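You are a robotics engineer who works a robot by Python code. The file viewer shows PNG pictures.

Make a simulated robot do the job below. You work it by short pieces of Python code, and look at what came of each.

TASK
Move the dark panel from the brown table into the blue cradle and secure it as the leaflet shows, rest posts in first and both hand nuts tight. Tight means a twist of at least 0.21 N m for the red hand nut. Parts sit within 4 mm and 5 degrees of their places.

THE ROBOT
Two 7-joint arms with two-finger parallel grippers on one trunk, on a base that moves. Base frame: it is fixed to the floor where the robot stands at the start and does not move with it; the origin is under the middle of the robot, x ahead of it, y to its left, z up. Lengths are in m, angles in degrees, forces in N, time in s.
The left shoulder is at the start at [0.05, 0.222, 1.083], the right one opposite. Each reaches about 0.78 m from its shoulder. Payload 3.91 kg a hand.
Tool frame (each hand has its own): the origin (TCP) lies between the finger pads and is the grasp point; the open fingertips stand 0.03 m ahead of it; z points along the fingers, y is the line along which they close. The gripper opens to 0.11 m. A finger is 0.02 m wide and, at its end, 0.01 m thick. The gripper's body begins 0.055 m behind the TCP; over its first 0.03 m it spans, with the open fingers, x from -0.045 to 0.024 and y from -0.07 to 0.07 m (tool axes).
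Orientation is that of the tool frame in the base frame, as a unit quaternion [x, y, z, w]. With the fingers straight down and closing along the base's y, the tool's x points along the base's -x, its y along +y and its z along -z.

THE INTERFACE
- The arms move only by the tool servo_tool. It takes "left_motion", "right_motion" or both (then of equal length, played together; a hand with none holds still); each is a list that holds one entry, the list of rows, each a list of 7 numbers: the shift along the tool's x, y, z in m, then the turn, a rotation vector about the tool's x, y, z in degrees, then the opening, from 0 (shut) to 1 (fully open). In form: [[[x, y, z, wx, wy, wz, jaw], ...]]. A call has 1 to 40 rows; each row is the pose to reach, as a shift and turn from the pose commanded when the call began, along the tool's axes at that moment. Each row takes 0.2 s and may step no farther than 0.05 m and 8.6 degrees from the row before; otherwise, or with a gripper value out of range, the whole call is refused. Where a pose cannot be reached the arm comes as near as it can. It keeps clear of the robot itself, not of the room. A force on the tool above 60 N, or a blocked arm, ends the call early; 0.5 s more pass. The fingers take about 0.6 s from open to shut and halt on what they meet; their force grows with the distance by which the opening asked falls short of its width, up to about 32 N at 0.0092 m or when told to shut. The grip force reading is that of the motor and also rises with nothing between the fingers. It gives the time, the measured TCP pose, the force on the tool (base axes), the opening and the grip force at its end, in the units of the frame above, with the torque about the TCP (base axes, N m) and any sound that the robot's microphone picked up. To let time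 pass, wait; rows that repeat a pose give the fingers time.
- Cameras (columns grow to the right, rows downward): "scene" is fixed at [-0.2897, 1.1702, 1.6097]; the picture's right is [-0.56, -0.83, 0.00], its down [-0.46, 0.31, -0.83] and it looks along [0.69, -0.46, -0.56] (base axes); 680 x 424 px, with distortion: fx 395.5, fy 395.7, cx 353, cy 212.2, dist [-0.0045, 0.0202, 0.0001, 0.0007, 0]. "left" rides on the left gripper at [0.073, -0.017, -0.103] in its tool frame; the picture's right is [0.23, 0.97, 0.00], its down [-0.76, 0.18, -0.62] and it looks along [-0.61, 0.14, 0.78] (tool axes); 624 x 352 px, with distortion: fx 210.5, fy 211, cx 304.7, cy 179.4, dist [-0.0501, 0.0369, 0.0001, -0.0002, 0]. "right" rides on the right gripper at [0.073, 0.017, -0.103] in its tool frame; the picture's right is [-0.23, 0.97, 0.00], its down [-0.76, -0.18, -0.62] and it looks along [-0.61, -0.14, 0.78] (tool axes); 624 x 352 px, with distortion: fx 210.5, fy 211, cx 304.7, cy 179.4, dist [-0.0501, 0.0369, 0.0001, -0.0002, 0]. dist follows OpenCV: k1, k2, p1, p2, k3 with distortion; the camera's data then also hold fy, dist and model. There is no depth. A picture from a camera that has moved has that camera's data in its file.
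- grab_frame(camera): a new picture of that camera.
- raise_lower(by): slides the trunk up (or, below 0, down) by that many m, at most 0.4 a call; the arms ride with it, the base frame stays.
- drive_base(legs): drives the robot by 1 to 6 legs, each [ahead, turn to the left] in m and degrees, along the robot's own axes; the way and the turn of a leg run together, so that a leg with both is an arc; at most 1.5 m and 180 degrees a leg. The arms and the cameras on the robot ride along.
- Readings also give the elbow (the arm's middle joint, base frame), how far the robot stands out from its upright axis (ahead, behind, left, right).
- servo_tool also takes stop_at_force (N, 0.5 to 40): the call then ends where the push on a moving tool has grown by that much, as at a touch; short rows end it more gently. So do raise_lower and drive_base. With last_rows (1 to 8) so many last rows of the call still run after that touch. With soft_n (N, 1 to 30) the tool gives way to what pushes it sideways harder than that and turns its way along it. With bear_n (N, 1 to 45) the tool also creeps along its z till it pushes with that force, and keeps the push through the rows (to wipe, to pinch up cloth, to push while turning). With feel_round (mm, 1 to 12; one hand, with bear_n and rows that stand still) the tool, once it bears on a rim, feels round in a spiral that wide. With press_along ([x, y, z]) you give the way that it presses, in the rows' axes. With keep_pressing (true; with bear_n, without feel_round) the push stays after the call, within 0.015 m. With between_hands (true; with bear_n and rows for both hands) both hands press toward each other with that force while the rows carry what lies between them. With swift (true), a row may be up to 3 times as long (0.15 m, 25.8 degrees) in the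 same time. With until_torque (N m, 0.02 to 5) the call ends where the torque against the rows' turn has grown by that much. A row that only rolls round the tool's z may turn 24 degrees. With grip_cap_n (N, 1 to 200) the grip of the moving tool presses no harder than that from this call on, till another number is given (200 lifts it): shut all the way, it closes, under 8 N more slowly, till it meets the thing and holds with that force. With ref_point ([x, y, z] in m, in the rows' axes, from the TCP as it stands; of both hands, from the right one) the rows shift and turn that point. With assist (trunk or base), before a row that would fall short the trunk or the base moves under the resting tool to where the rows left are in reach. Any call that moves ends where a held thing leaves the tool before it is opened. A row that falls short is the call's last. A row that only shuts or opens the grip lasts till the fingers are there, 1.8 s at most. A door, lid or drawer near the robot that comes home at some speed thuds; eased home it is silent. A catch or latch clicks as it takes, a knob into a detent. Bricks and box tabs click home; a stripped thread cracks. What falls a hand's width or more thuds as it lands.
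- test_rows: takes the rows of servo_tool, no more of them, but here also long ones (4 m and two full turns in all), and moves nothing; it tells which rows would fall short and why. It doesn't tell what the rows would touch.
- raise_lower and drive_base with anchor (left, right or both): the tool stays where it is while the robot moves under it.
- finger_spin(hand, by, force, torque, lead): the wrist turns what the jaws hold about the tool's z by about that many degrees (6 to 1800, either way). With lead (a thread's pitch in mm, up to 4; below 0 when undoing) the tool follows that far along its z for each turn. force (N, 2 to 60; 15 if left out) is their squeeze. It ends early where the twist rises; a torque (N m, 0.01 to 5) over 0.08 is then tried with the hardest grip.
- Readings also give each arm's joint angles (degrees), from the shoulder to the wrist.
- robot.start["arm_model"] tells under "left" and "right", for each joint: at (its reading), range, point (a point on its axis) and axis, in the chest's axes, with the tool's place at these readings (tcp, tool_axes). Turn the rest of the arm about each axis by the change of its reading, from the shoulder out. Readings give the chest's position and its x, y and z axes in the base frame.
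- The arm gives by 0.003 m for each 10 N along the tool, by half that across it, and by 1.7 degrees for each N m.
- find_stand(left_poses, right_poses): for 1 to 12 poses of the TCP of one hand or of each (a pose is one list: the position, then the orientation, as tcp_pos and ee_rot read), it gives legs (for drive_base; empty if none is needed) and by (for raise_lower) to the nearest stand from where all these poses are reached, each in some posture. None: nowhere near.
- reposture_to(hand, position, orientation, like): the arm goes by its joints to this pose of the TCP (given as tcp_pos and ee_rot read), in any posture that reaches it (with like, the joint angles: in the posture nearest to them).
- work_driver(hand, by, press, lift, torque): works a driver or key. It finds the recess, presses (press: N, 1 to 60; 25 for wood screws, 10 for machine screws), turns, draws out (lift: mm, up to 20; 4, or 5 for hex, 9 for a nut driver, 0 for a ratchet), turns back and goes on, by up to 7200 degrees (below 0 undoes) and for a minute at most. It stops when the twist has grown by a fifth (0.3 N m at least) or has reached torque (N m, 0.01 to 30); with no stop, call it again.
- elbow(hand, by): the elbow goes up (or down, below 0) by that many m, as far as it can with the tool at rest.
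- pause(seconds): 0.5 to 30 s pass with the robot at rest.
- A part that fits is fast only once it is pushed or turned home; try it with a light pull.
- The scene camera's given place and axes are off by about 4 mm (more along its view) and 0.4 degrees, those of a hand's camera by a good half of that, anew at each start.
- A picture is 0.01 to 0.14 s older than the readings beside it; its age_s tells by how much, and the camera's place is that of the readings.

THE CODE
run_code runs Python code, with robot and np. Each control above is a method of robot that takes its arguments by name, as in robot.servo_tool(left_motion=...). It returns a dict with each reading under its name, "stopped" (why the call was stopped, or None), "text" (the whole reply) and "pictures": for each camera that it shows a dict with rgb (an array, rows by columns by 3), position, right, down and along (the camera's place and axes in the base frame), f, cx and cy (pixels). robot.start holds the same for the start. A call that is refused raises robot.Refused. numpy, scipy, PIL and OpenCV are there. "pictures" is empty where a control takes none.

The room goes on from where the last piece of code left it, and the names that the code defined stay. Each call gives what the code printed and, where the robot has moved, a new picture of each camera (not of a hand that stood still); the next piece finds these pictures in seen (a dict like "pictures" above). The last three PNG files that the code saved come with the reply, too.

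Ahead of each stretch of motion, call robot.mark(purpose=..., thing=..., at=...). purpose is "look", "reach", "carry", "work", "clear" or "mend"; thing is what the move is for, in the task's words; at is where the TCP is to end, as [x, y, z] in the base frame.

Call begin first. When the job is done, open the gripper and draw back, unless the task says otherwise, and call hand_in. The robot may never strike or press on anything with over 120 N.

Request:
begin()

```text
The code runs in /workdir/runs/start0.
clock: 0.0
left_tcp_pos: [0.339, 0.4487, 1.0669]
left_ee_rot: [-0.001, 1.0, 0.001, 0.0]
left_contact_force: [0.6, 0.0, -0.5]
left_wrist_torque: [0.01, 0.01, 0.01]
left_gripper_width: 0.11
left_grip_force: 0.1
left_joint angles: [4.8, 112.4, 9.4, 100.4, 114.9, -99.2, 13.5]
left_elbow: [0.0617, 0.4968, 1.1989]
right_tcp_pos: [0.4037, 0.0174, 1.0505]
right_ee_rot: [-0.001, 1.0, 0.0, 0.001]
right_contact_force: [0.1, 0.2, -0.1]
right_wrist_torque: [0.03, 0.02, 0.01]
right_gripper_width: 0.1099
right_grip_force: 0.1
right_joint angles: [101.2, 8.7, -73.5, 86.2, -79.7, 108.6, -99.2]
right_elbow: [0.3375, -0.2474, 1.1465]
trunk travel left (down, up): [-0.325, 0.157]
robot x, y, heading: [0.0002, 0.0044, -0.1]
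stands out: [0.448, 0.293, 0.561, 0.311]
chest position: [0.0005, -0.0009, 1.0831]
chest axes: [[1.0, 0.0, 0.0], [0.0, 1.0, 0.0], [0.0, 0.0, 1.0]]
at 0 s; pictures: scene, right, left
```

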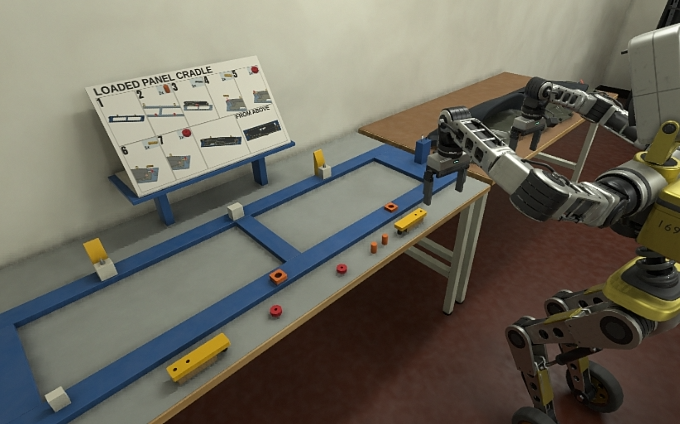

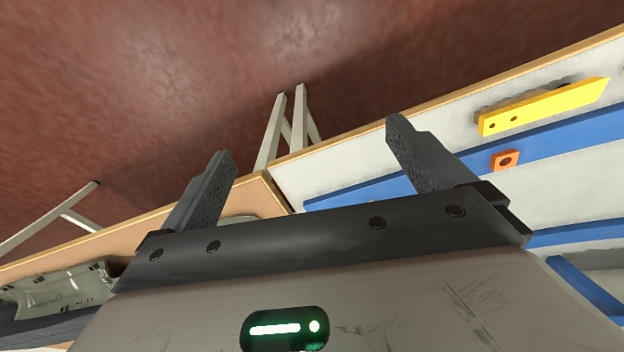

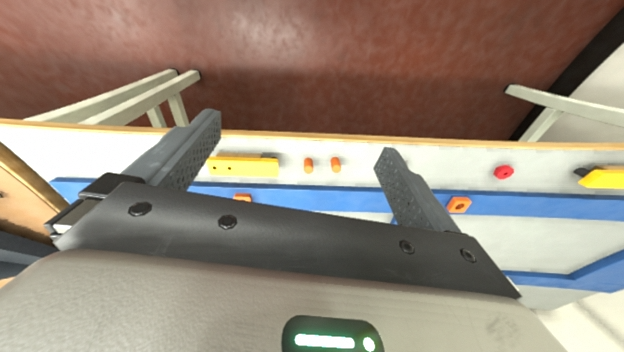

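```python
import cv2, os
from PIL import Image
print(os.getcwd(), os.listdir('.'))
print(robot.start.keys())
p=robot.start['pictures']
for k,v in p.items():
    print(k,{a:(b if a!='rgb' else b.shape) for a,b in v.items()})
def crop(img,x0,y0,x1,y1,s,name):
    c=img[y0:y1,x0:x1]
    c=cv2.resize(c,None,fx=s,fy=s,interpolation=cv2.INTER_CUBIC)
    Image.fromarray(c).save(name)
sc=p['scene']['rgb']
crop(sc,75,45,305,205,6,'leaf.png')
print(robot.start['arm_model'])
```

```text
/workdir/runs/start0 ['now.json', '.link', '.new', '.mark', '.shown', 'printed.txt', 'pics']
dict_keys(['stopped', 'text', 'clock', 'left_tcp_pos', 'left_ee_rot', 'left_contact_force', 'left_wrist_torque', 'left_gripper_width', 'left_grip_force', 'left_joint angles', 'left_elbow', 'right_tcp_pos', 'right_ee_rot', 'right_contact_force', 'right_wrist_torque', 'right_gripper_width', 'right_grip_force', 'right_joint angles', 'right_elbow', 'trunk travel left (down, up)', 'robot x, y, heading', 'stands out', 'chest position', 'chest axes', 'pictures', 'arm_model'])
scene {'position': array([-0.2897,  1.1702,  1.6097]), 'right': array([-0.5575, -0.8302,  0.    ]), 'down': array([-0.4633,  0.3111, -0.8298]), 'along': array([ 0.6889, -0.4626, -0.5581]), 'f': 395.5, 'cx': 353.0, 'cy': 212.2, 'fy': 395.7, 'dist': array([-0.0045,  0.0202,  0.0001,  0.0007,  0.    ]), 'model': 'radial', 'age_s': 0.119, 'rgb': (424, 680, 3)}
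right {'position': array([0.3301, 0.0337, 1.1552]), 'right': array([2.275e-01, 9.738e-01, 5.000e-04]), 'down': array([ 0.7606, -0.1781,  0.6243]), 'along': array([ 0.608 , -0.1417, -0.7812]), 'f': 210.5, 'cx': 304.7, 'cy': 179.4, 'fy': 211.0, 'dist': array([-0.0501,  0.0369,  0.0001, -0.0002,  0.    ]), 'model': 'radial', 'age_s': 0.036, 'rgb': (352, 624, 3)}
left {'position': array([0.2672, 0.4303, 1.169 ]), 'right': array([-2.281e-01,  9.736e-01, -9.000e-04]), 'down': array([0.7611, 0.179 , 0.6234]), 'along': array([ 0.6072,  0.1414, -0.7819]), 'f': 210.5, 'cx': 304.7, 'cy': 179.4, 'fy': 211.0, 'dist': array([-0.0501,  0.0369,  0.0001, -0.0002,  0.    ]), 'model': 'radial', 'age_s': 0.039, 'rgb': (352, 624, 3)}
{'left': {'at': [4.81, 112.39, 9.42, 100.43, 114.9, -99.23, 13.48], 'range': [[-66.0, 170.0], [-23.0, 147.0], [-147.0, 147.0], [2.0, 144.0], [-164.0, 164.0], [-115.0, 115.0], [-172.0, 172.0]], 'point': [[0.05, 0.1578, 0.0], [0.05, 0.2222, 0.0], [0.0471, 0.3048, 0.0339], [0.0599, 0.4962, 0.1176], [0.1513, 0.493, 0.1408], [0.3393, 0.4483, 0.1723], [0.3393, 0.4483, 0.1173]], 'axis': [[0.0, -1.0, 0.0], [0.9965, 0.0, 0.0839], [0.032, -0.9246, -0.3796], [0.2396, 0.3758, -0.8952], [-0.9601, 0.2287, -0.161], [-0.2317, -0.9728, -0.0001], [-0.0005, 0.0, 1.0]], 'slides': [False, False, False, False, False, False, False], 'tcp': [0.3394, 0.4483, -0.0177], 'tool_axes': [[-1.0, -0.0015, -0.0005], [-0.0015, 1.0, 0.0], [0.0005, 0.0, -1.0]]}, 'right': {'at': [101.17, 8.73, -73.51, 86.24, -79.65, 108.57, -99.18], 'range': [[-66.0, 170.0], [-23.0, 147.0], [-147.0, 147.0], [2.0, 144.0], [-164.0, 164.0], [-115.0, 115.0], [-172.0, 172.0]], 'point': [[0.05, -0.1578, 0.0], [0.05, -0.2222, 0.0], [0.1366, -0.2358, 0.0171], [0.3403, -0.2485, 0.0631], [0.3735, -0.1665, 0.0959], [0.4031, 0.0168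, 0.1583], [0.4032, 0.0168, 0.1033]], 'axis': [[0.0, -1.0, 0.0], [0.1936, 0.0, -0.9811], [0.9697, -0.1518, 0.1914], [-0.228, -0.2806, 0.9324], [0.1512, 0.9358, 0.3186], [-0.9872, 0.1597, -0.0006], [0.0007, 0.0001, -1.0]], 'slides': [False, False, False, False, False, False, False], 'tcp': [0.4032, 0.0168, -0.0317], 'tool_axes': [[-1.0, 0.0002, -0.0007], [0.0002, 1.0, 0.0001], [0.0007, 0.0001, -1.0]]}}
at 0 s; pictures: leaf.png
```

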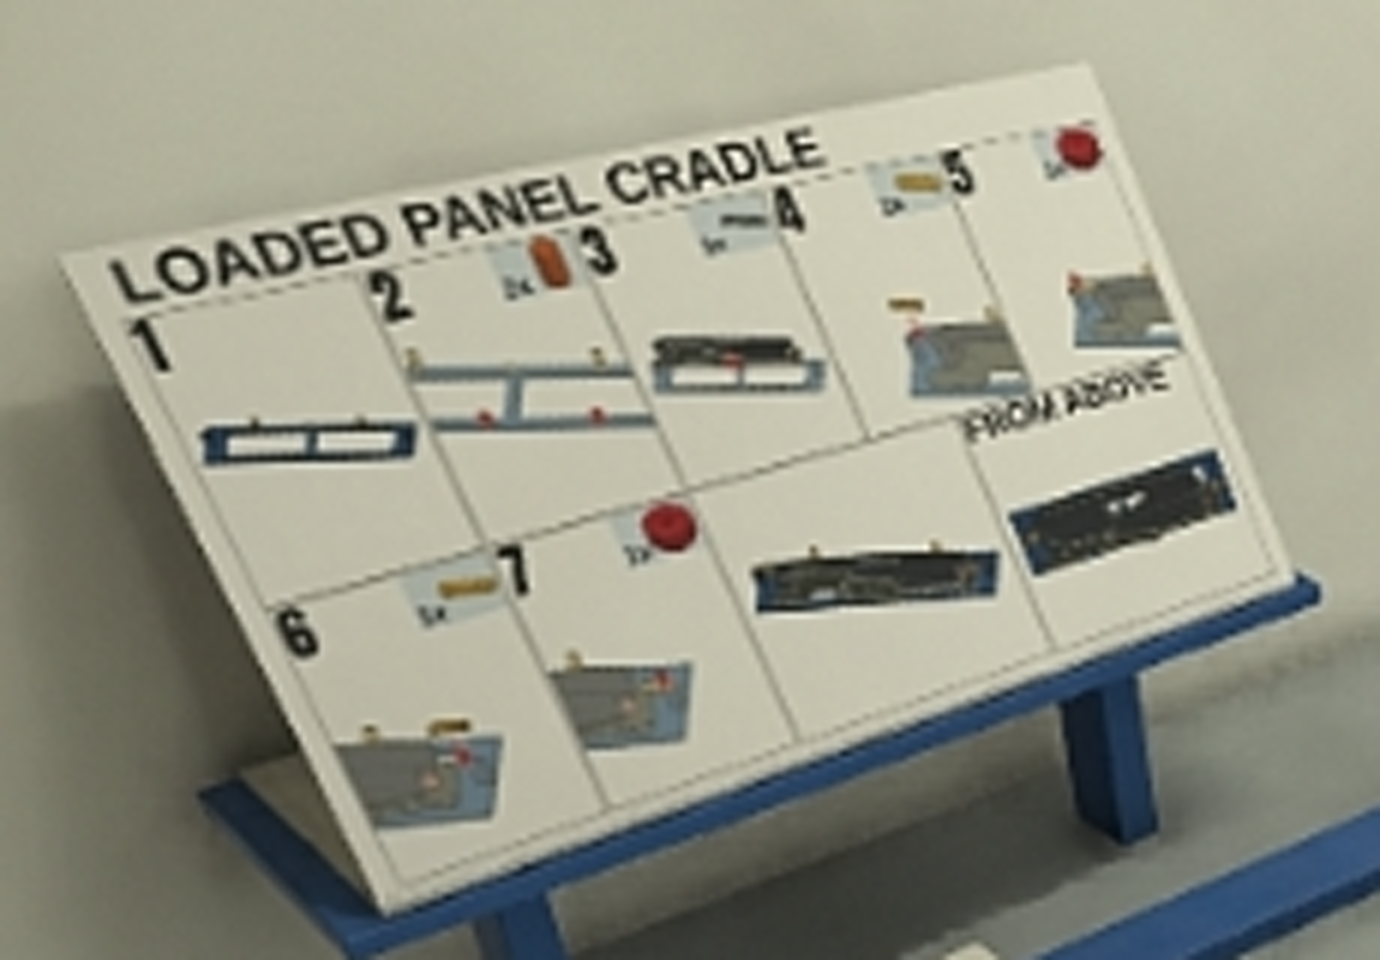

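```python
def avg(cam,n=8):
    ims=[];r=None
    for i in range(n):
        r=robot.grab_frame(camera=cam)
        ims.append(r['pictures'][cam]['rgb'].astype(np.float32))
    d=dict(r['pictures'][cam]); d['rgb']=np.clip(np.mean(ims,0)+.5,0,255).astype(np.uint8)
    return d
S0=avg('scene'); L0=avg('left'); R0=avg('right')
print(robot.grab_frame(camera='scene')['text'])
crop(S0['rgb'],0,200,340,424,4,'a.png')
crop(S0['rgb'],220,110,500,330,5,'b.png')
crop(S0['rgb'],380,40,660,200,5,'c.png')
```

```text
taken
at 0 s; pictures: a.png, b.png, c.png
```

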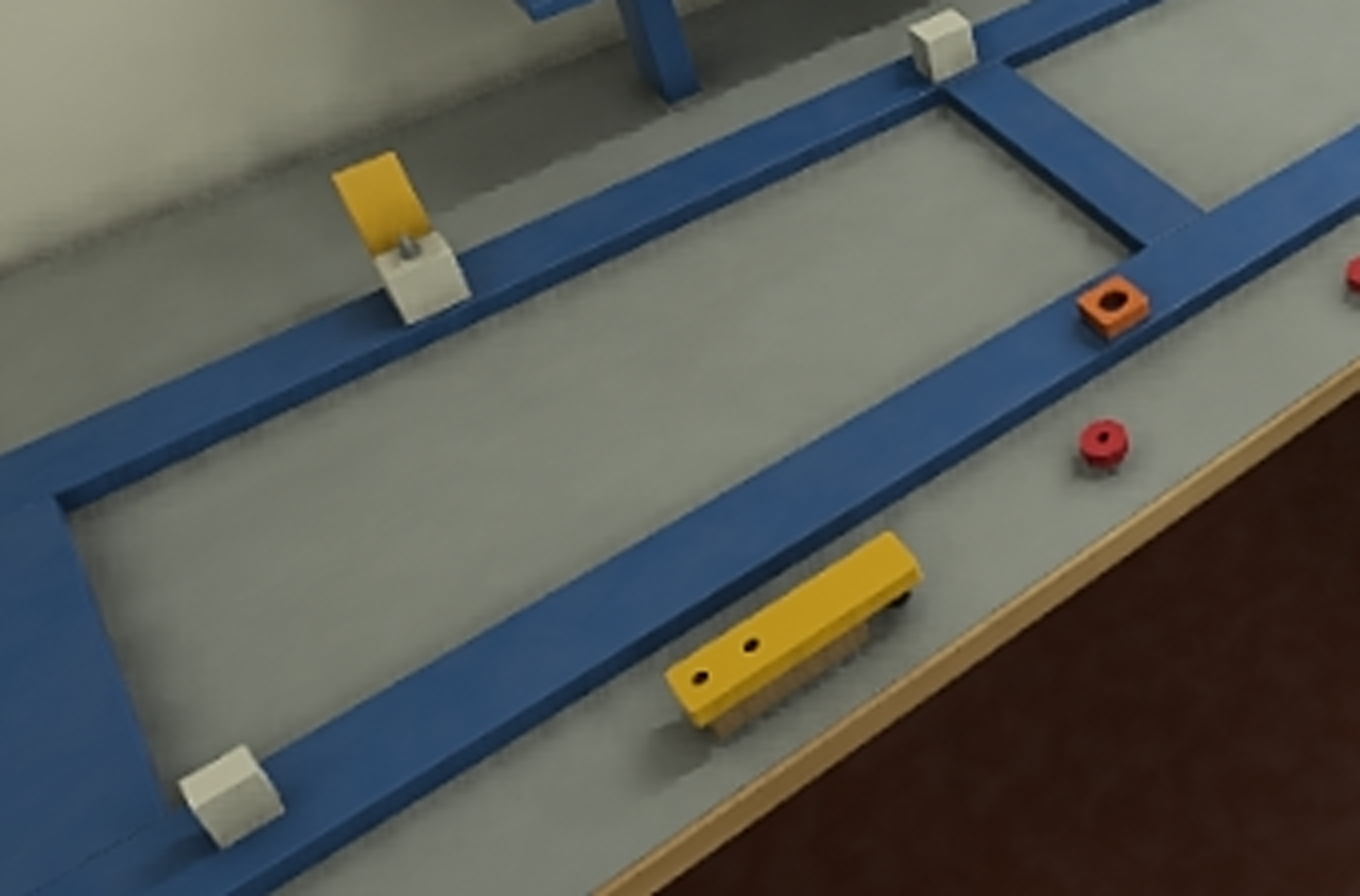

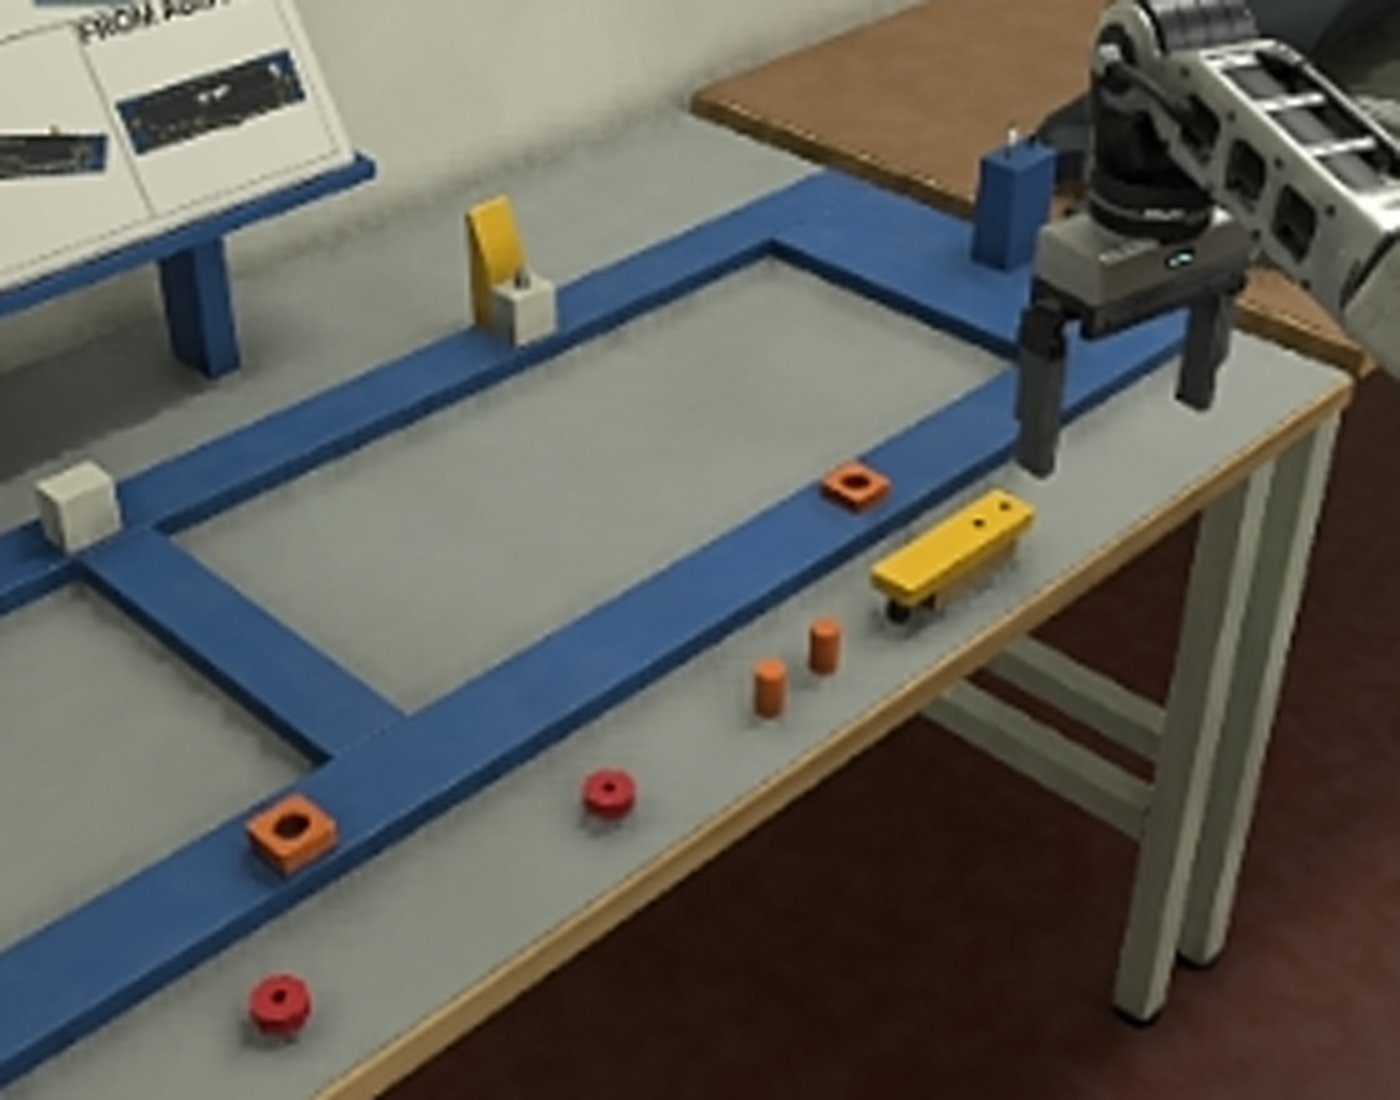

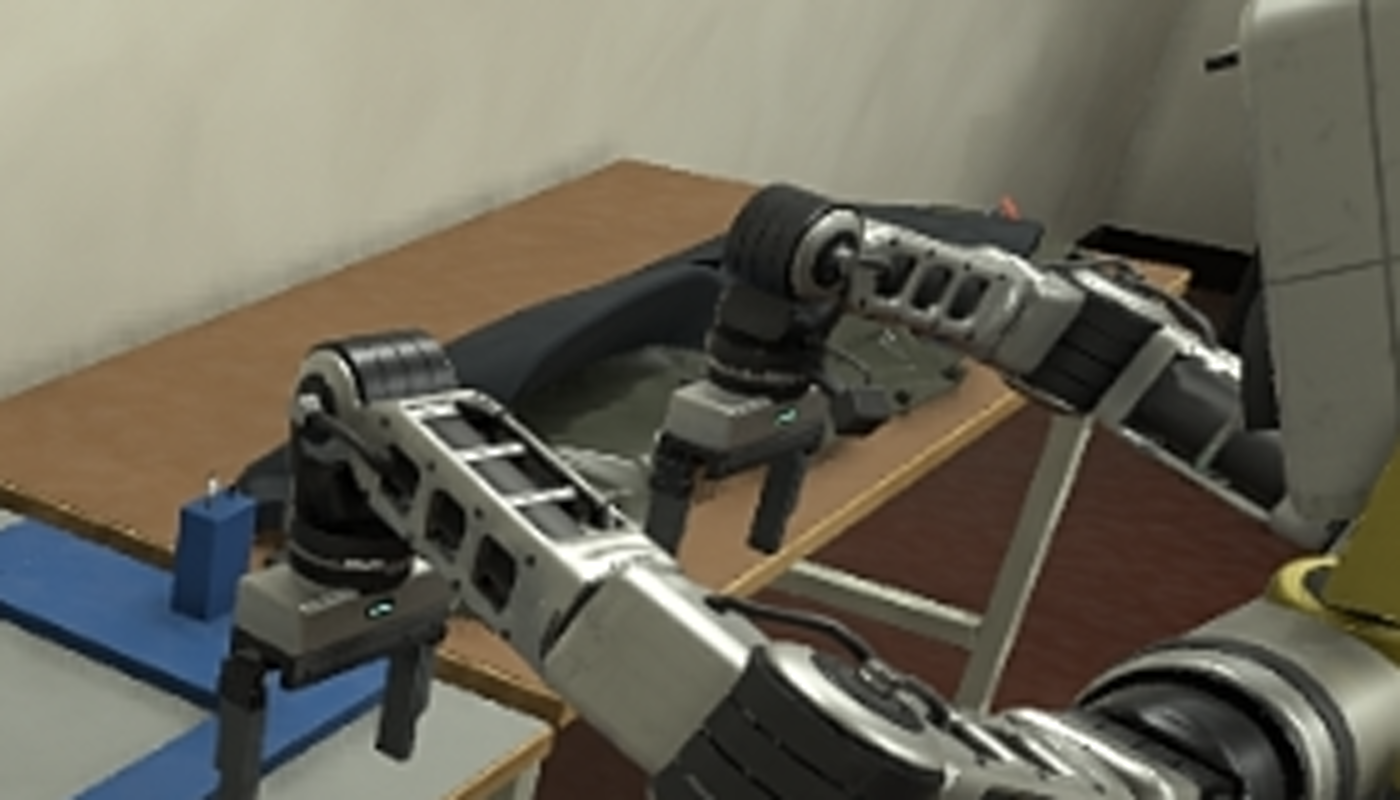

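```python
from scipy.spatial.transform import Rotation as Rot, Slerp
np.set_printoptions(precision=4,suppress=True,linewidth=160)
def Kof(c): return np.array([[c['f'],0,c['cx']],[0,c.get('fy',c['f']),c['cy']],[0,0,1.]])
def Rof(c):
    R=np.array([c['right'],c['down'],c['along']]).T
    u,_,vt=np.linalg.svd(R); return u@vt
def ray(c,u,v):
    n=cv2.undistortPointsIter(np.array([[[u,v]]],float),Kof(c),np.array(c['dist'],float),None,None,(cv2.TERM_CRITERIA_COUNT|cv2.TERM_CRITERIA_EPS,100,1e-10))[0,0]
    d=Rof(c)@np.array([n[0],n[1],1.]); return np.array(c['position'],float),d/np.linalg.norm(d)
def onz(c,u,v,z):
    o,d=ray(c,u,v); return o+d*(z-o[2])/d[2]
def onplane(c,u,v,ax,val):
    o,d=ray(c,u,v); return o+d*(val-o[ax])/d[ax]
def proj(c,P):
    P=np.atleast_2d(np.array(P,float)); q=(P-np.array(c['position']))@Rof(c)
    x=q[:,0]/q[:,2]; y=q[:,1]/q[:,2]; k1,k2,p1,p2,k3=c['dist']; r2=x*x+y*y
    f=1+k1*r2+k2*r2*r2+k3*r2**3
    xd=x*f+2*p1*x*y+p2*(r2+2*x*x); yd=y*f+p1*(r2+2*y*y)+2*p2*x*y
    uv=np.stack([c['f']*xd+c['cx'],c['fy']*yd+c['cy']],1)
    uv[q[:,2]<=0]=-1e4
    return uv
def tri(*obs):
    A=np.zeros((3,3));b=np.zeros(3);rs=[]
    for c,u,v in obs:
        o,d=ray(c,u,v);M=np.eye(3)-np.outer(d,d);A+=M;b+=M@o;rs.append((o,M))
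    P=np.linalg.solve(A,b); return P,np.array([np.linalg.norm(M@(P-o)) for o,M in rs])
def gcrop(c,x0,y0,x1,y1,s,name,step=10,pts=None,gamma=1.0):
    img=c['rgb'] if isinstance(c,dict) else c
    x0=max(0,x0);y0=max(0,y0)
    im=cv2.resize(img[y0:y1,x0:x1],None,fx=s,fy=s,interpolation=cv2.INTER_CUBIC)
    if gamma!=1: im=(255*(im/255.)**gamma).astype(np.uint8)
    im=np.ascontiguousarray(im)
    for x in range((x0//step+1)*step,x1,step):
        X=int((x-x0+.5)*s); cv2.line(im,(X,0),(X,8),(0,255,255),1); cv2.putText(im,str(x),(X-12,20),0,.38,(0,255,255),1)
    for y in range((y0//step+1)*step,y1,step):
        Y=int((y-y0+.5)*s); cv2.line(im,(0,Y),(8,Y),(0,255,255),1); cv2.putText(im,str(y),(10,Y+4),0,.38,(0,255,255),1)
    if pts is not None:
        for u,v in pts:
            cv2.drawMarker(im,(int((u-x0+.5)*s),int((v-y0+.5)*s)),(0,255,0),cv2.MARKER_CROSS,9,1)
    Image.fromarray(im).save(name)
def unc(x0,y0,s): return lambda X,Y:(x0+(X+.5)/s-.5,y0+(Y+.5)/s-.5)
gcrop(L0,190,120,370,220,8,'a.png')
gcrop(L0,430,130,624,230,8,'b.png')
gcrop(R0,440,50,624,190,8,'c.png')
```

```text
at 0 s; pictures: a.png, b.png, c.png
```

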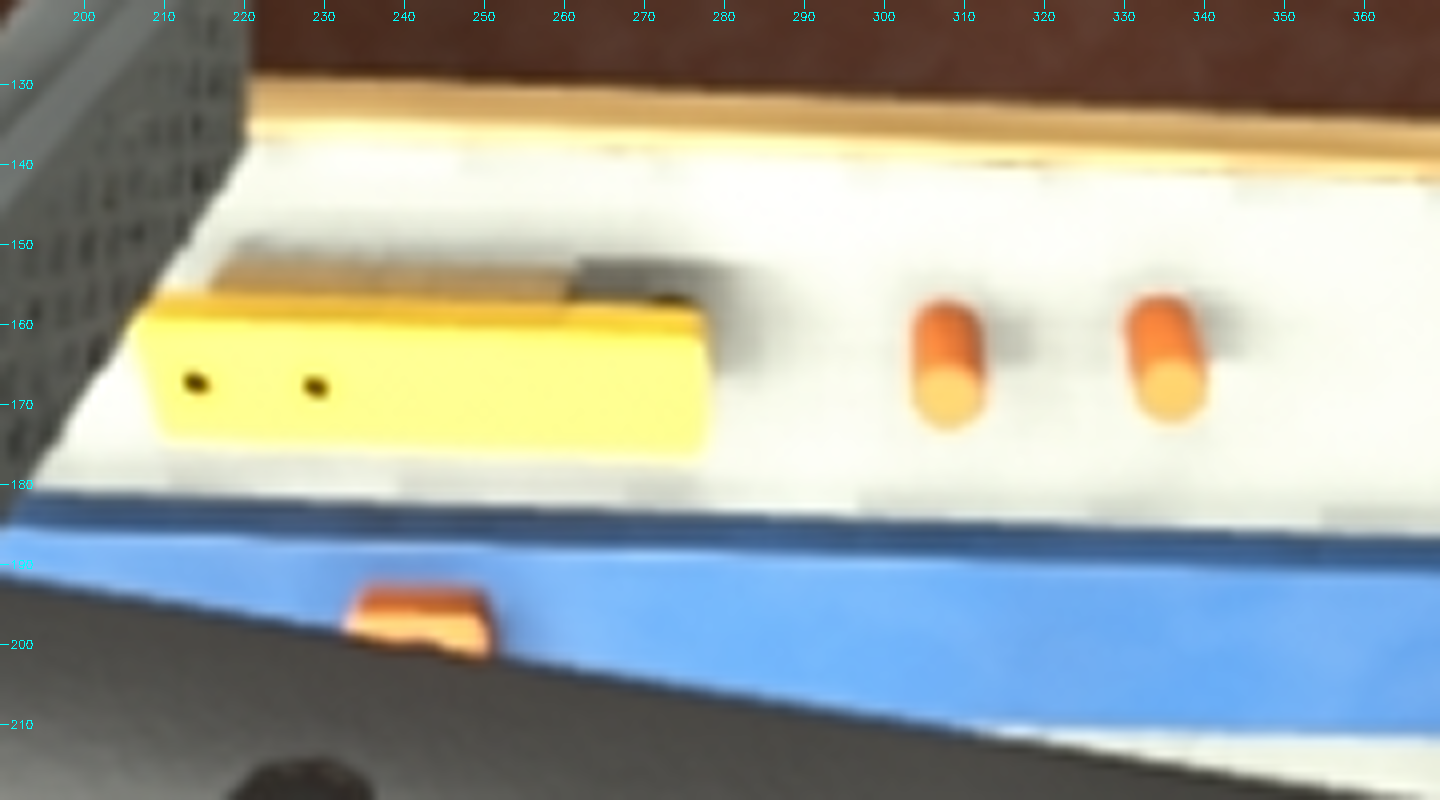

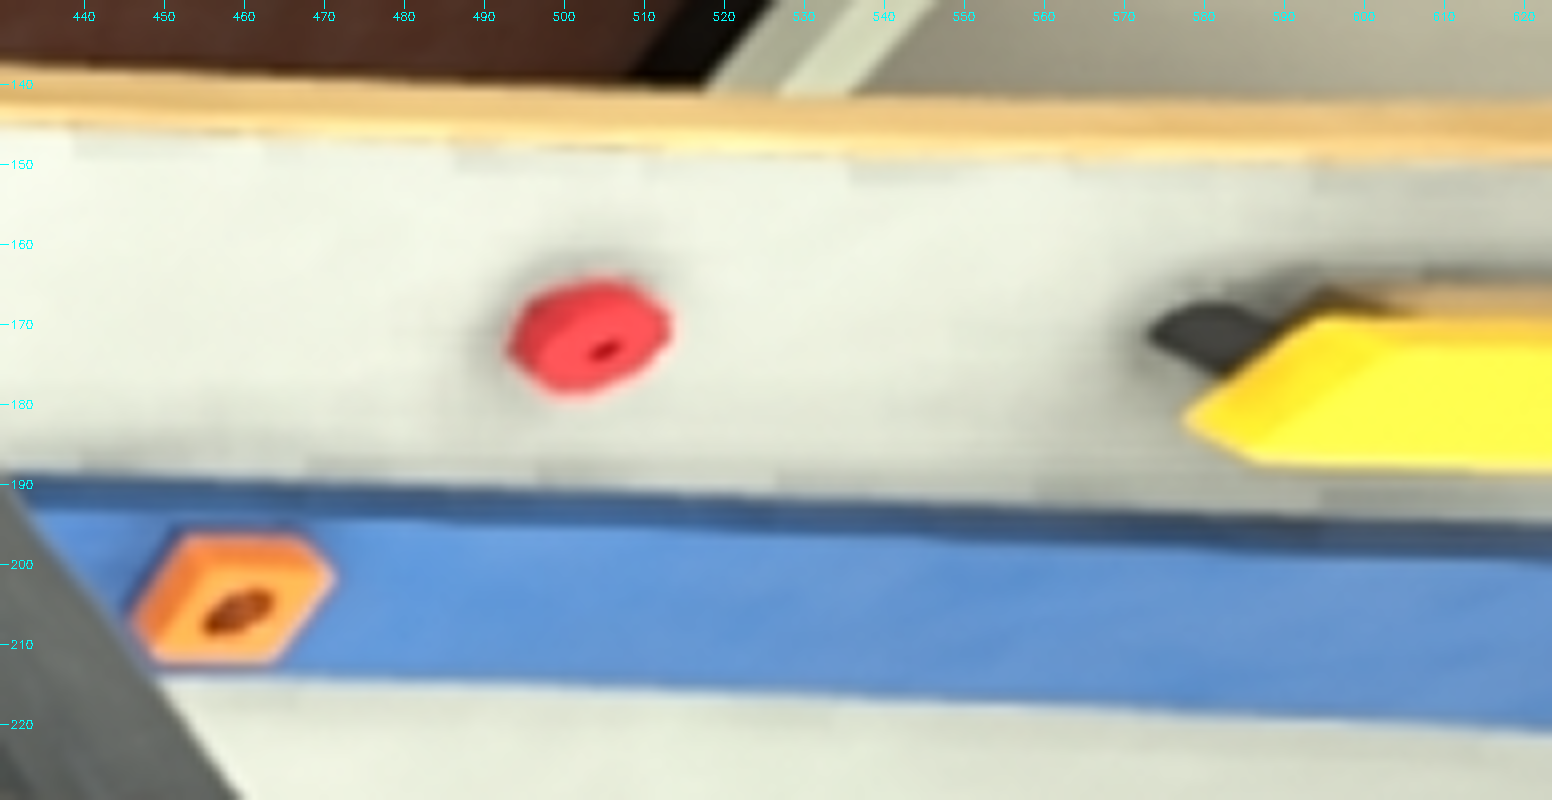

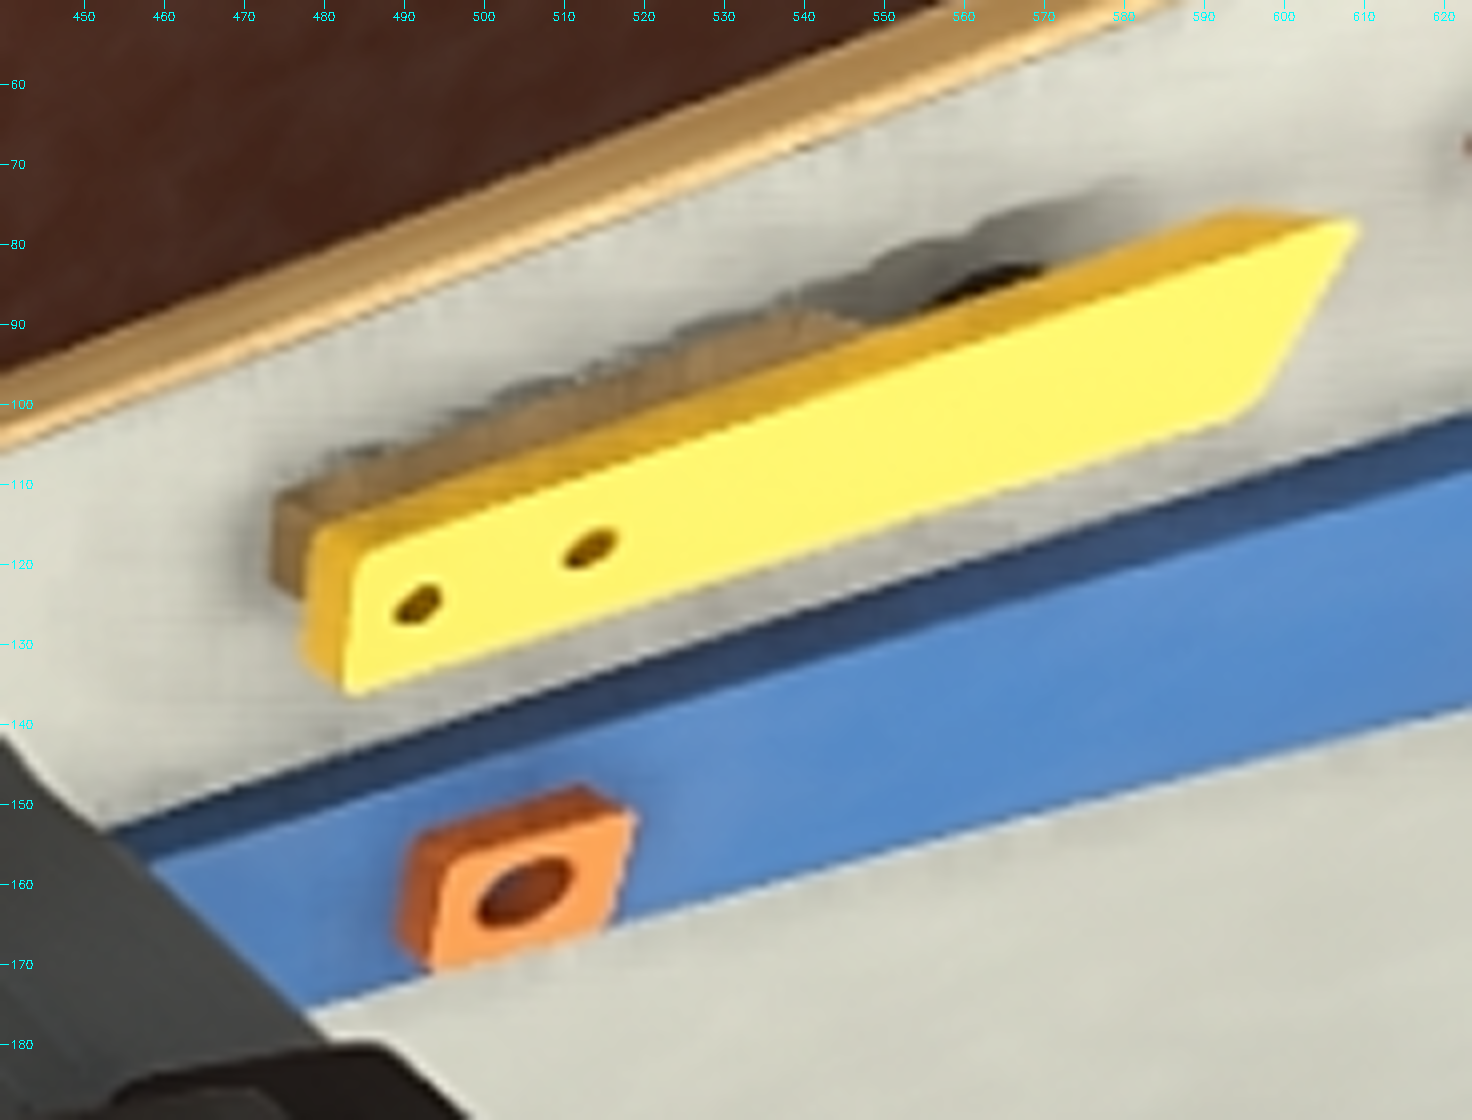

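```python
sb=unc(220,110,5); sa=unc(0,200,4); sc_=unc(380,40,5)
la=unc(190,120,8); lb=unc(430,130,8); rc=unc(440,50,8)
def T(n,*o):
    P,e=tri(*[(c,)+tuple(uv) for c,uv in o]); print(n,P,e*1000); return P
T('clampR h1',(S0,sb(1005,506)),(L0,la(195,383)),(R0,rc(418,605)))
T('clampR h2',(S0,sb(979,523)),(L0,la(315,387)),(R0,rc(589,549)))
T('clampR h1 LR',(L0,la(195,383)),(R0,rc(418,605)))
T('clampR h2 LR',(L0,la(315,387)),(R0,rc(589,549)))
T('post1 top',(S0,sb(825,626)),(L0,la(948,397)))
T('post2 top',(S0,sb(770,667)),(L0,la(1171,391)))
T('sockR',(S0,sb(855,482)),(R0,rc(524,892)))
T('sockL',(S0,sb(292,825)),(L0,lb(238,612)))
T('nutL',(S0,sb(279,996)),(L0,lb(605,350)))
```

```text
clampR h1 [0.5494 0.3101 0.8229] [4.6872 3.7307 2.4475]
clampR h2 [0.5441 0.3397 0.8224] [4.3612 3.5169 2.2585]
clampR h1 LR [0.5451 0.3077 0.8258] [0.3487 0.3487]
clampR h2 LR [0.5401 0.3372 0.8252] [0.2197 0.2197]
post1 top [0.5208 0.4968 0.8111] [3.27 3.27]
post2 top [0.5055 0.5534 0.8113] [3.405 3.405]
sockR [0.6476 0.3718 0.8112] [3.2299 3.2299]
sockL [0.5358 0.8766 0.8189] [1.8514 1.8514]
nutL [0.4382 0.9316 0.7982] [2.3306 2.3306]
at 0 s; pictures: none, as the robot has not moved
```

```python
def ortho(c,z,xr,yr,res,name,ang=0,org=(0,0),step=0.1,gamma=1,pts=None):
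    # table frame: a (ahead), b (left); picture: up=a, left=b
    a=np.arange(xr[1],xr[0],-res); b=np.arange(yr[1],yr[0],-res)
    A,B=np.meshgrid(a,b,indexing='ij'); t=np.radians(ang)
    X=org[0]+A*np.cos(t)-B*np.sin(t); Y=org[1]+A*np.sin(t)+B*np.cos(t)
    uv=proj(c,np.stack([X.ravel(),Y.ravel(),np.full(X.size,z)],1)).astype(np.float32)
    im=cv2.remap(c['rgb'],uv[:,0].reshape(A.shape),uv[:,1].reshape(A.shape),cv2.INTER_CUBIC)
    if gamma!=1: im=(255*(im/255.)**gamma).astype(np.uint8)
    im=np.ascontiguousarray(im)
    if step:
      for v in np.arange(np.ceil(xr[0]/step)*step,xr[1],step):
        r=int(round((xr[1]-v)/res)); cv2.line(im,(0,r),(10,r),(0,255,255),1); cv2.putText(im,'%.2f'%v,(12,r+4),0,.4,(0,255,255),1)
        for w in np.arange(np.ceil(yr[0]/step)*step,yr[1],step):
            cv2.drawMarker(im,(int(round((yr[1]-w)/res)),r),(0,255,255),cv2.MARKER_CROSS,4,1)
      for v in np.arange(np.ceil(yr[0]/step)*step,yr[1],step):
        r=int(round((yr[1]-v)/res)); cv2.line(im,(r,0),(r,10),(0,255,255),1); cv2.putText(im,'%.2f'%v,(r-14,22),0,.4,(0,255,255),1)
    if pts is not None:
        for p_ in pts: cv2.drawMarker(im,(int(round((yr[1]-p_[1])/res)),int(round((xr[1]-p_[0])/res))),(255,0,255),cv2.MARKER_TILTED_CROSS,9,1)
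    if name: Image.fromarray(im).save(name)
    return im
ortho(S0,0.80,(0.2,1.4),(-1.8,1.6),0.002,'a.png',ang=12)
for uv in [sa(595,893),sb(1350,378)]: print(onz(S0,*uv,0.78))
for uv in [sa(58,495),sb(772,240)]: print(onz(S0,*uv,0.80))
gcrop(R0,0,170,300,352,5,'b.png',gamma=.7)
```

```text
[0.3175 1.2791 0.78  ]
[ 0.584  -0.1045  0.78  ]
[0.771  1.5088 0.8   ]
[1.0305 0.167  0.8   ]
at 0 s; pictures: a.png, b.png
```

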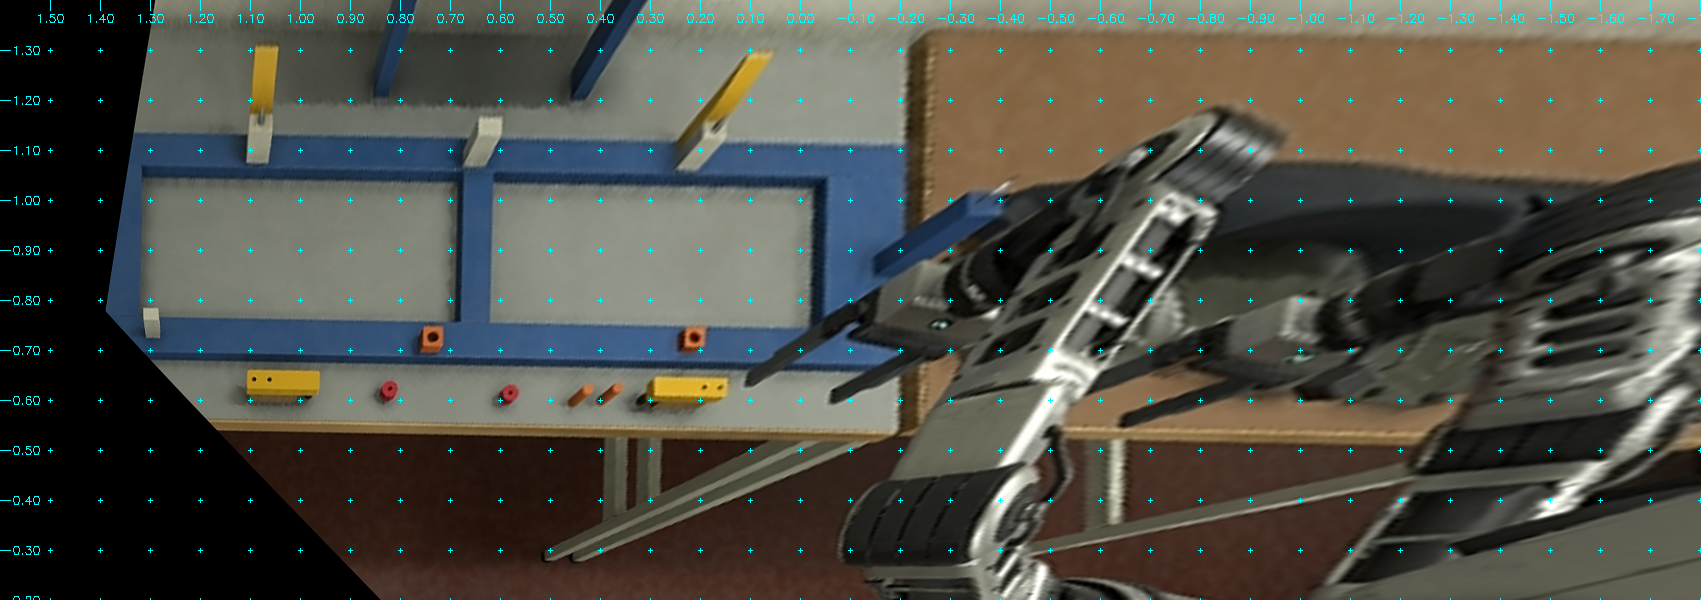

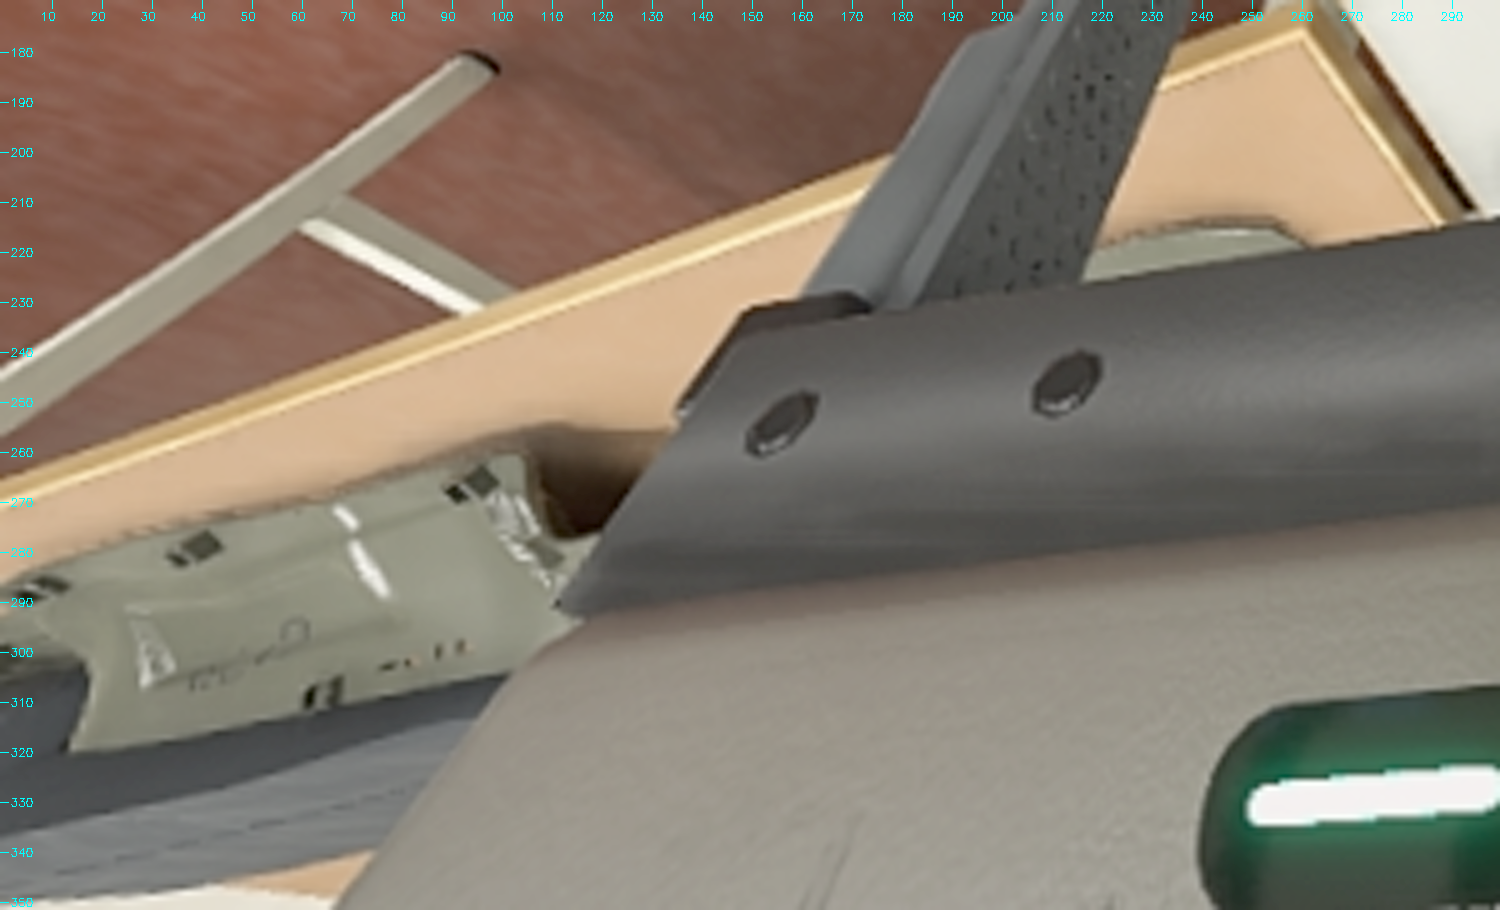

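```python
S0=avg('scene',24)
ul=unc(75,45,6)
src=np.float32([ul(58,255),ul(1088,62),ul(1296,580),ul(385,915)])
W,H=1800,1000
M=cv2.getPerspectiveTransform(src,np.float32([[0,0],[W,0],[W,H],[0,H]]))
im=cv2.warpPerspective(S0['rgb'],M,(W,H),flags=cv2.INTER_LANCZOS4)
Image.fromarray((255*(im/255.)**.8).astype(np.uint8)).save('a.png')
gcrop(S0,480,180,680,424,5,'b.png',gamma=.7)
```

```text
at 0 s; pictures: a.png, b.png
```

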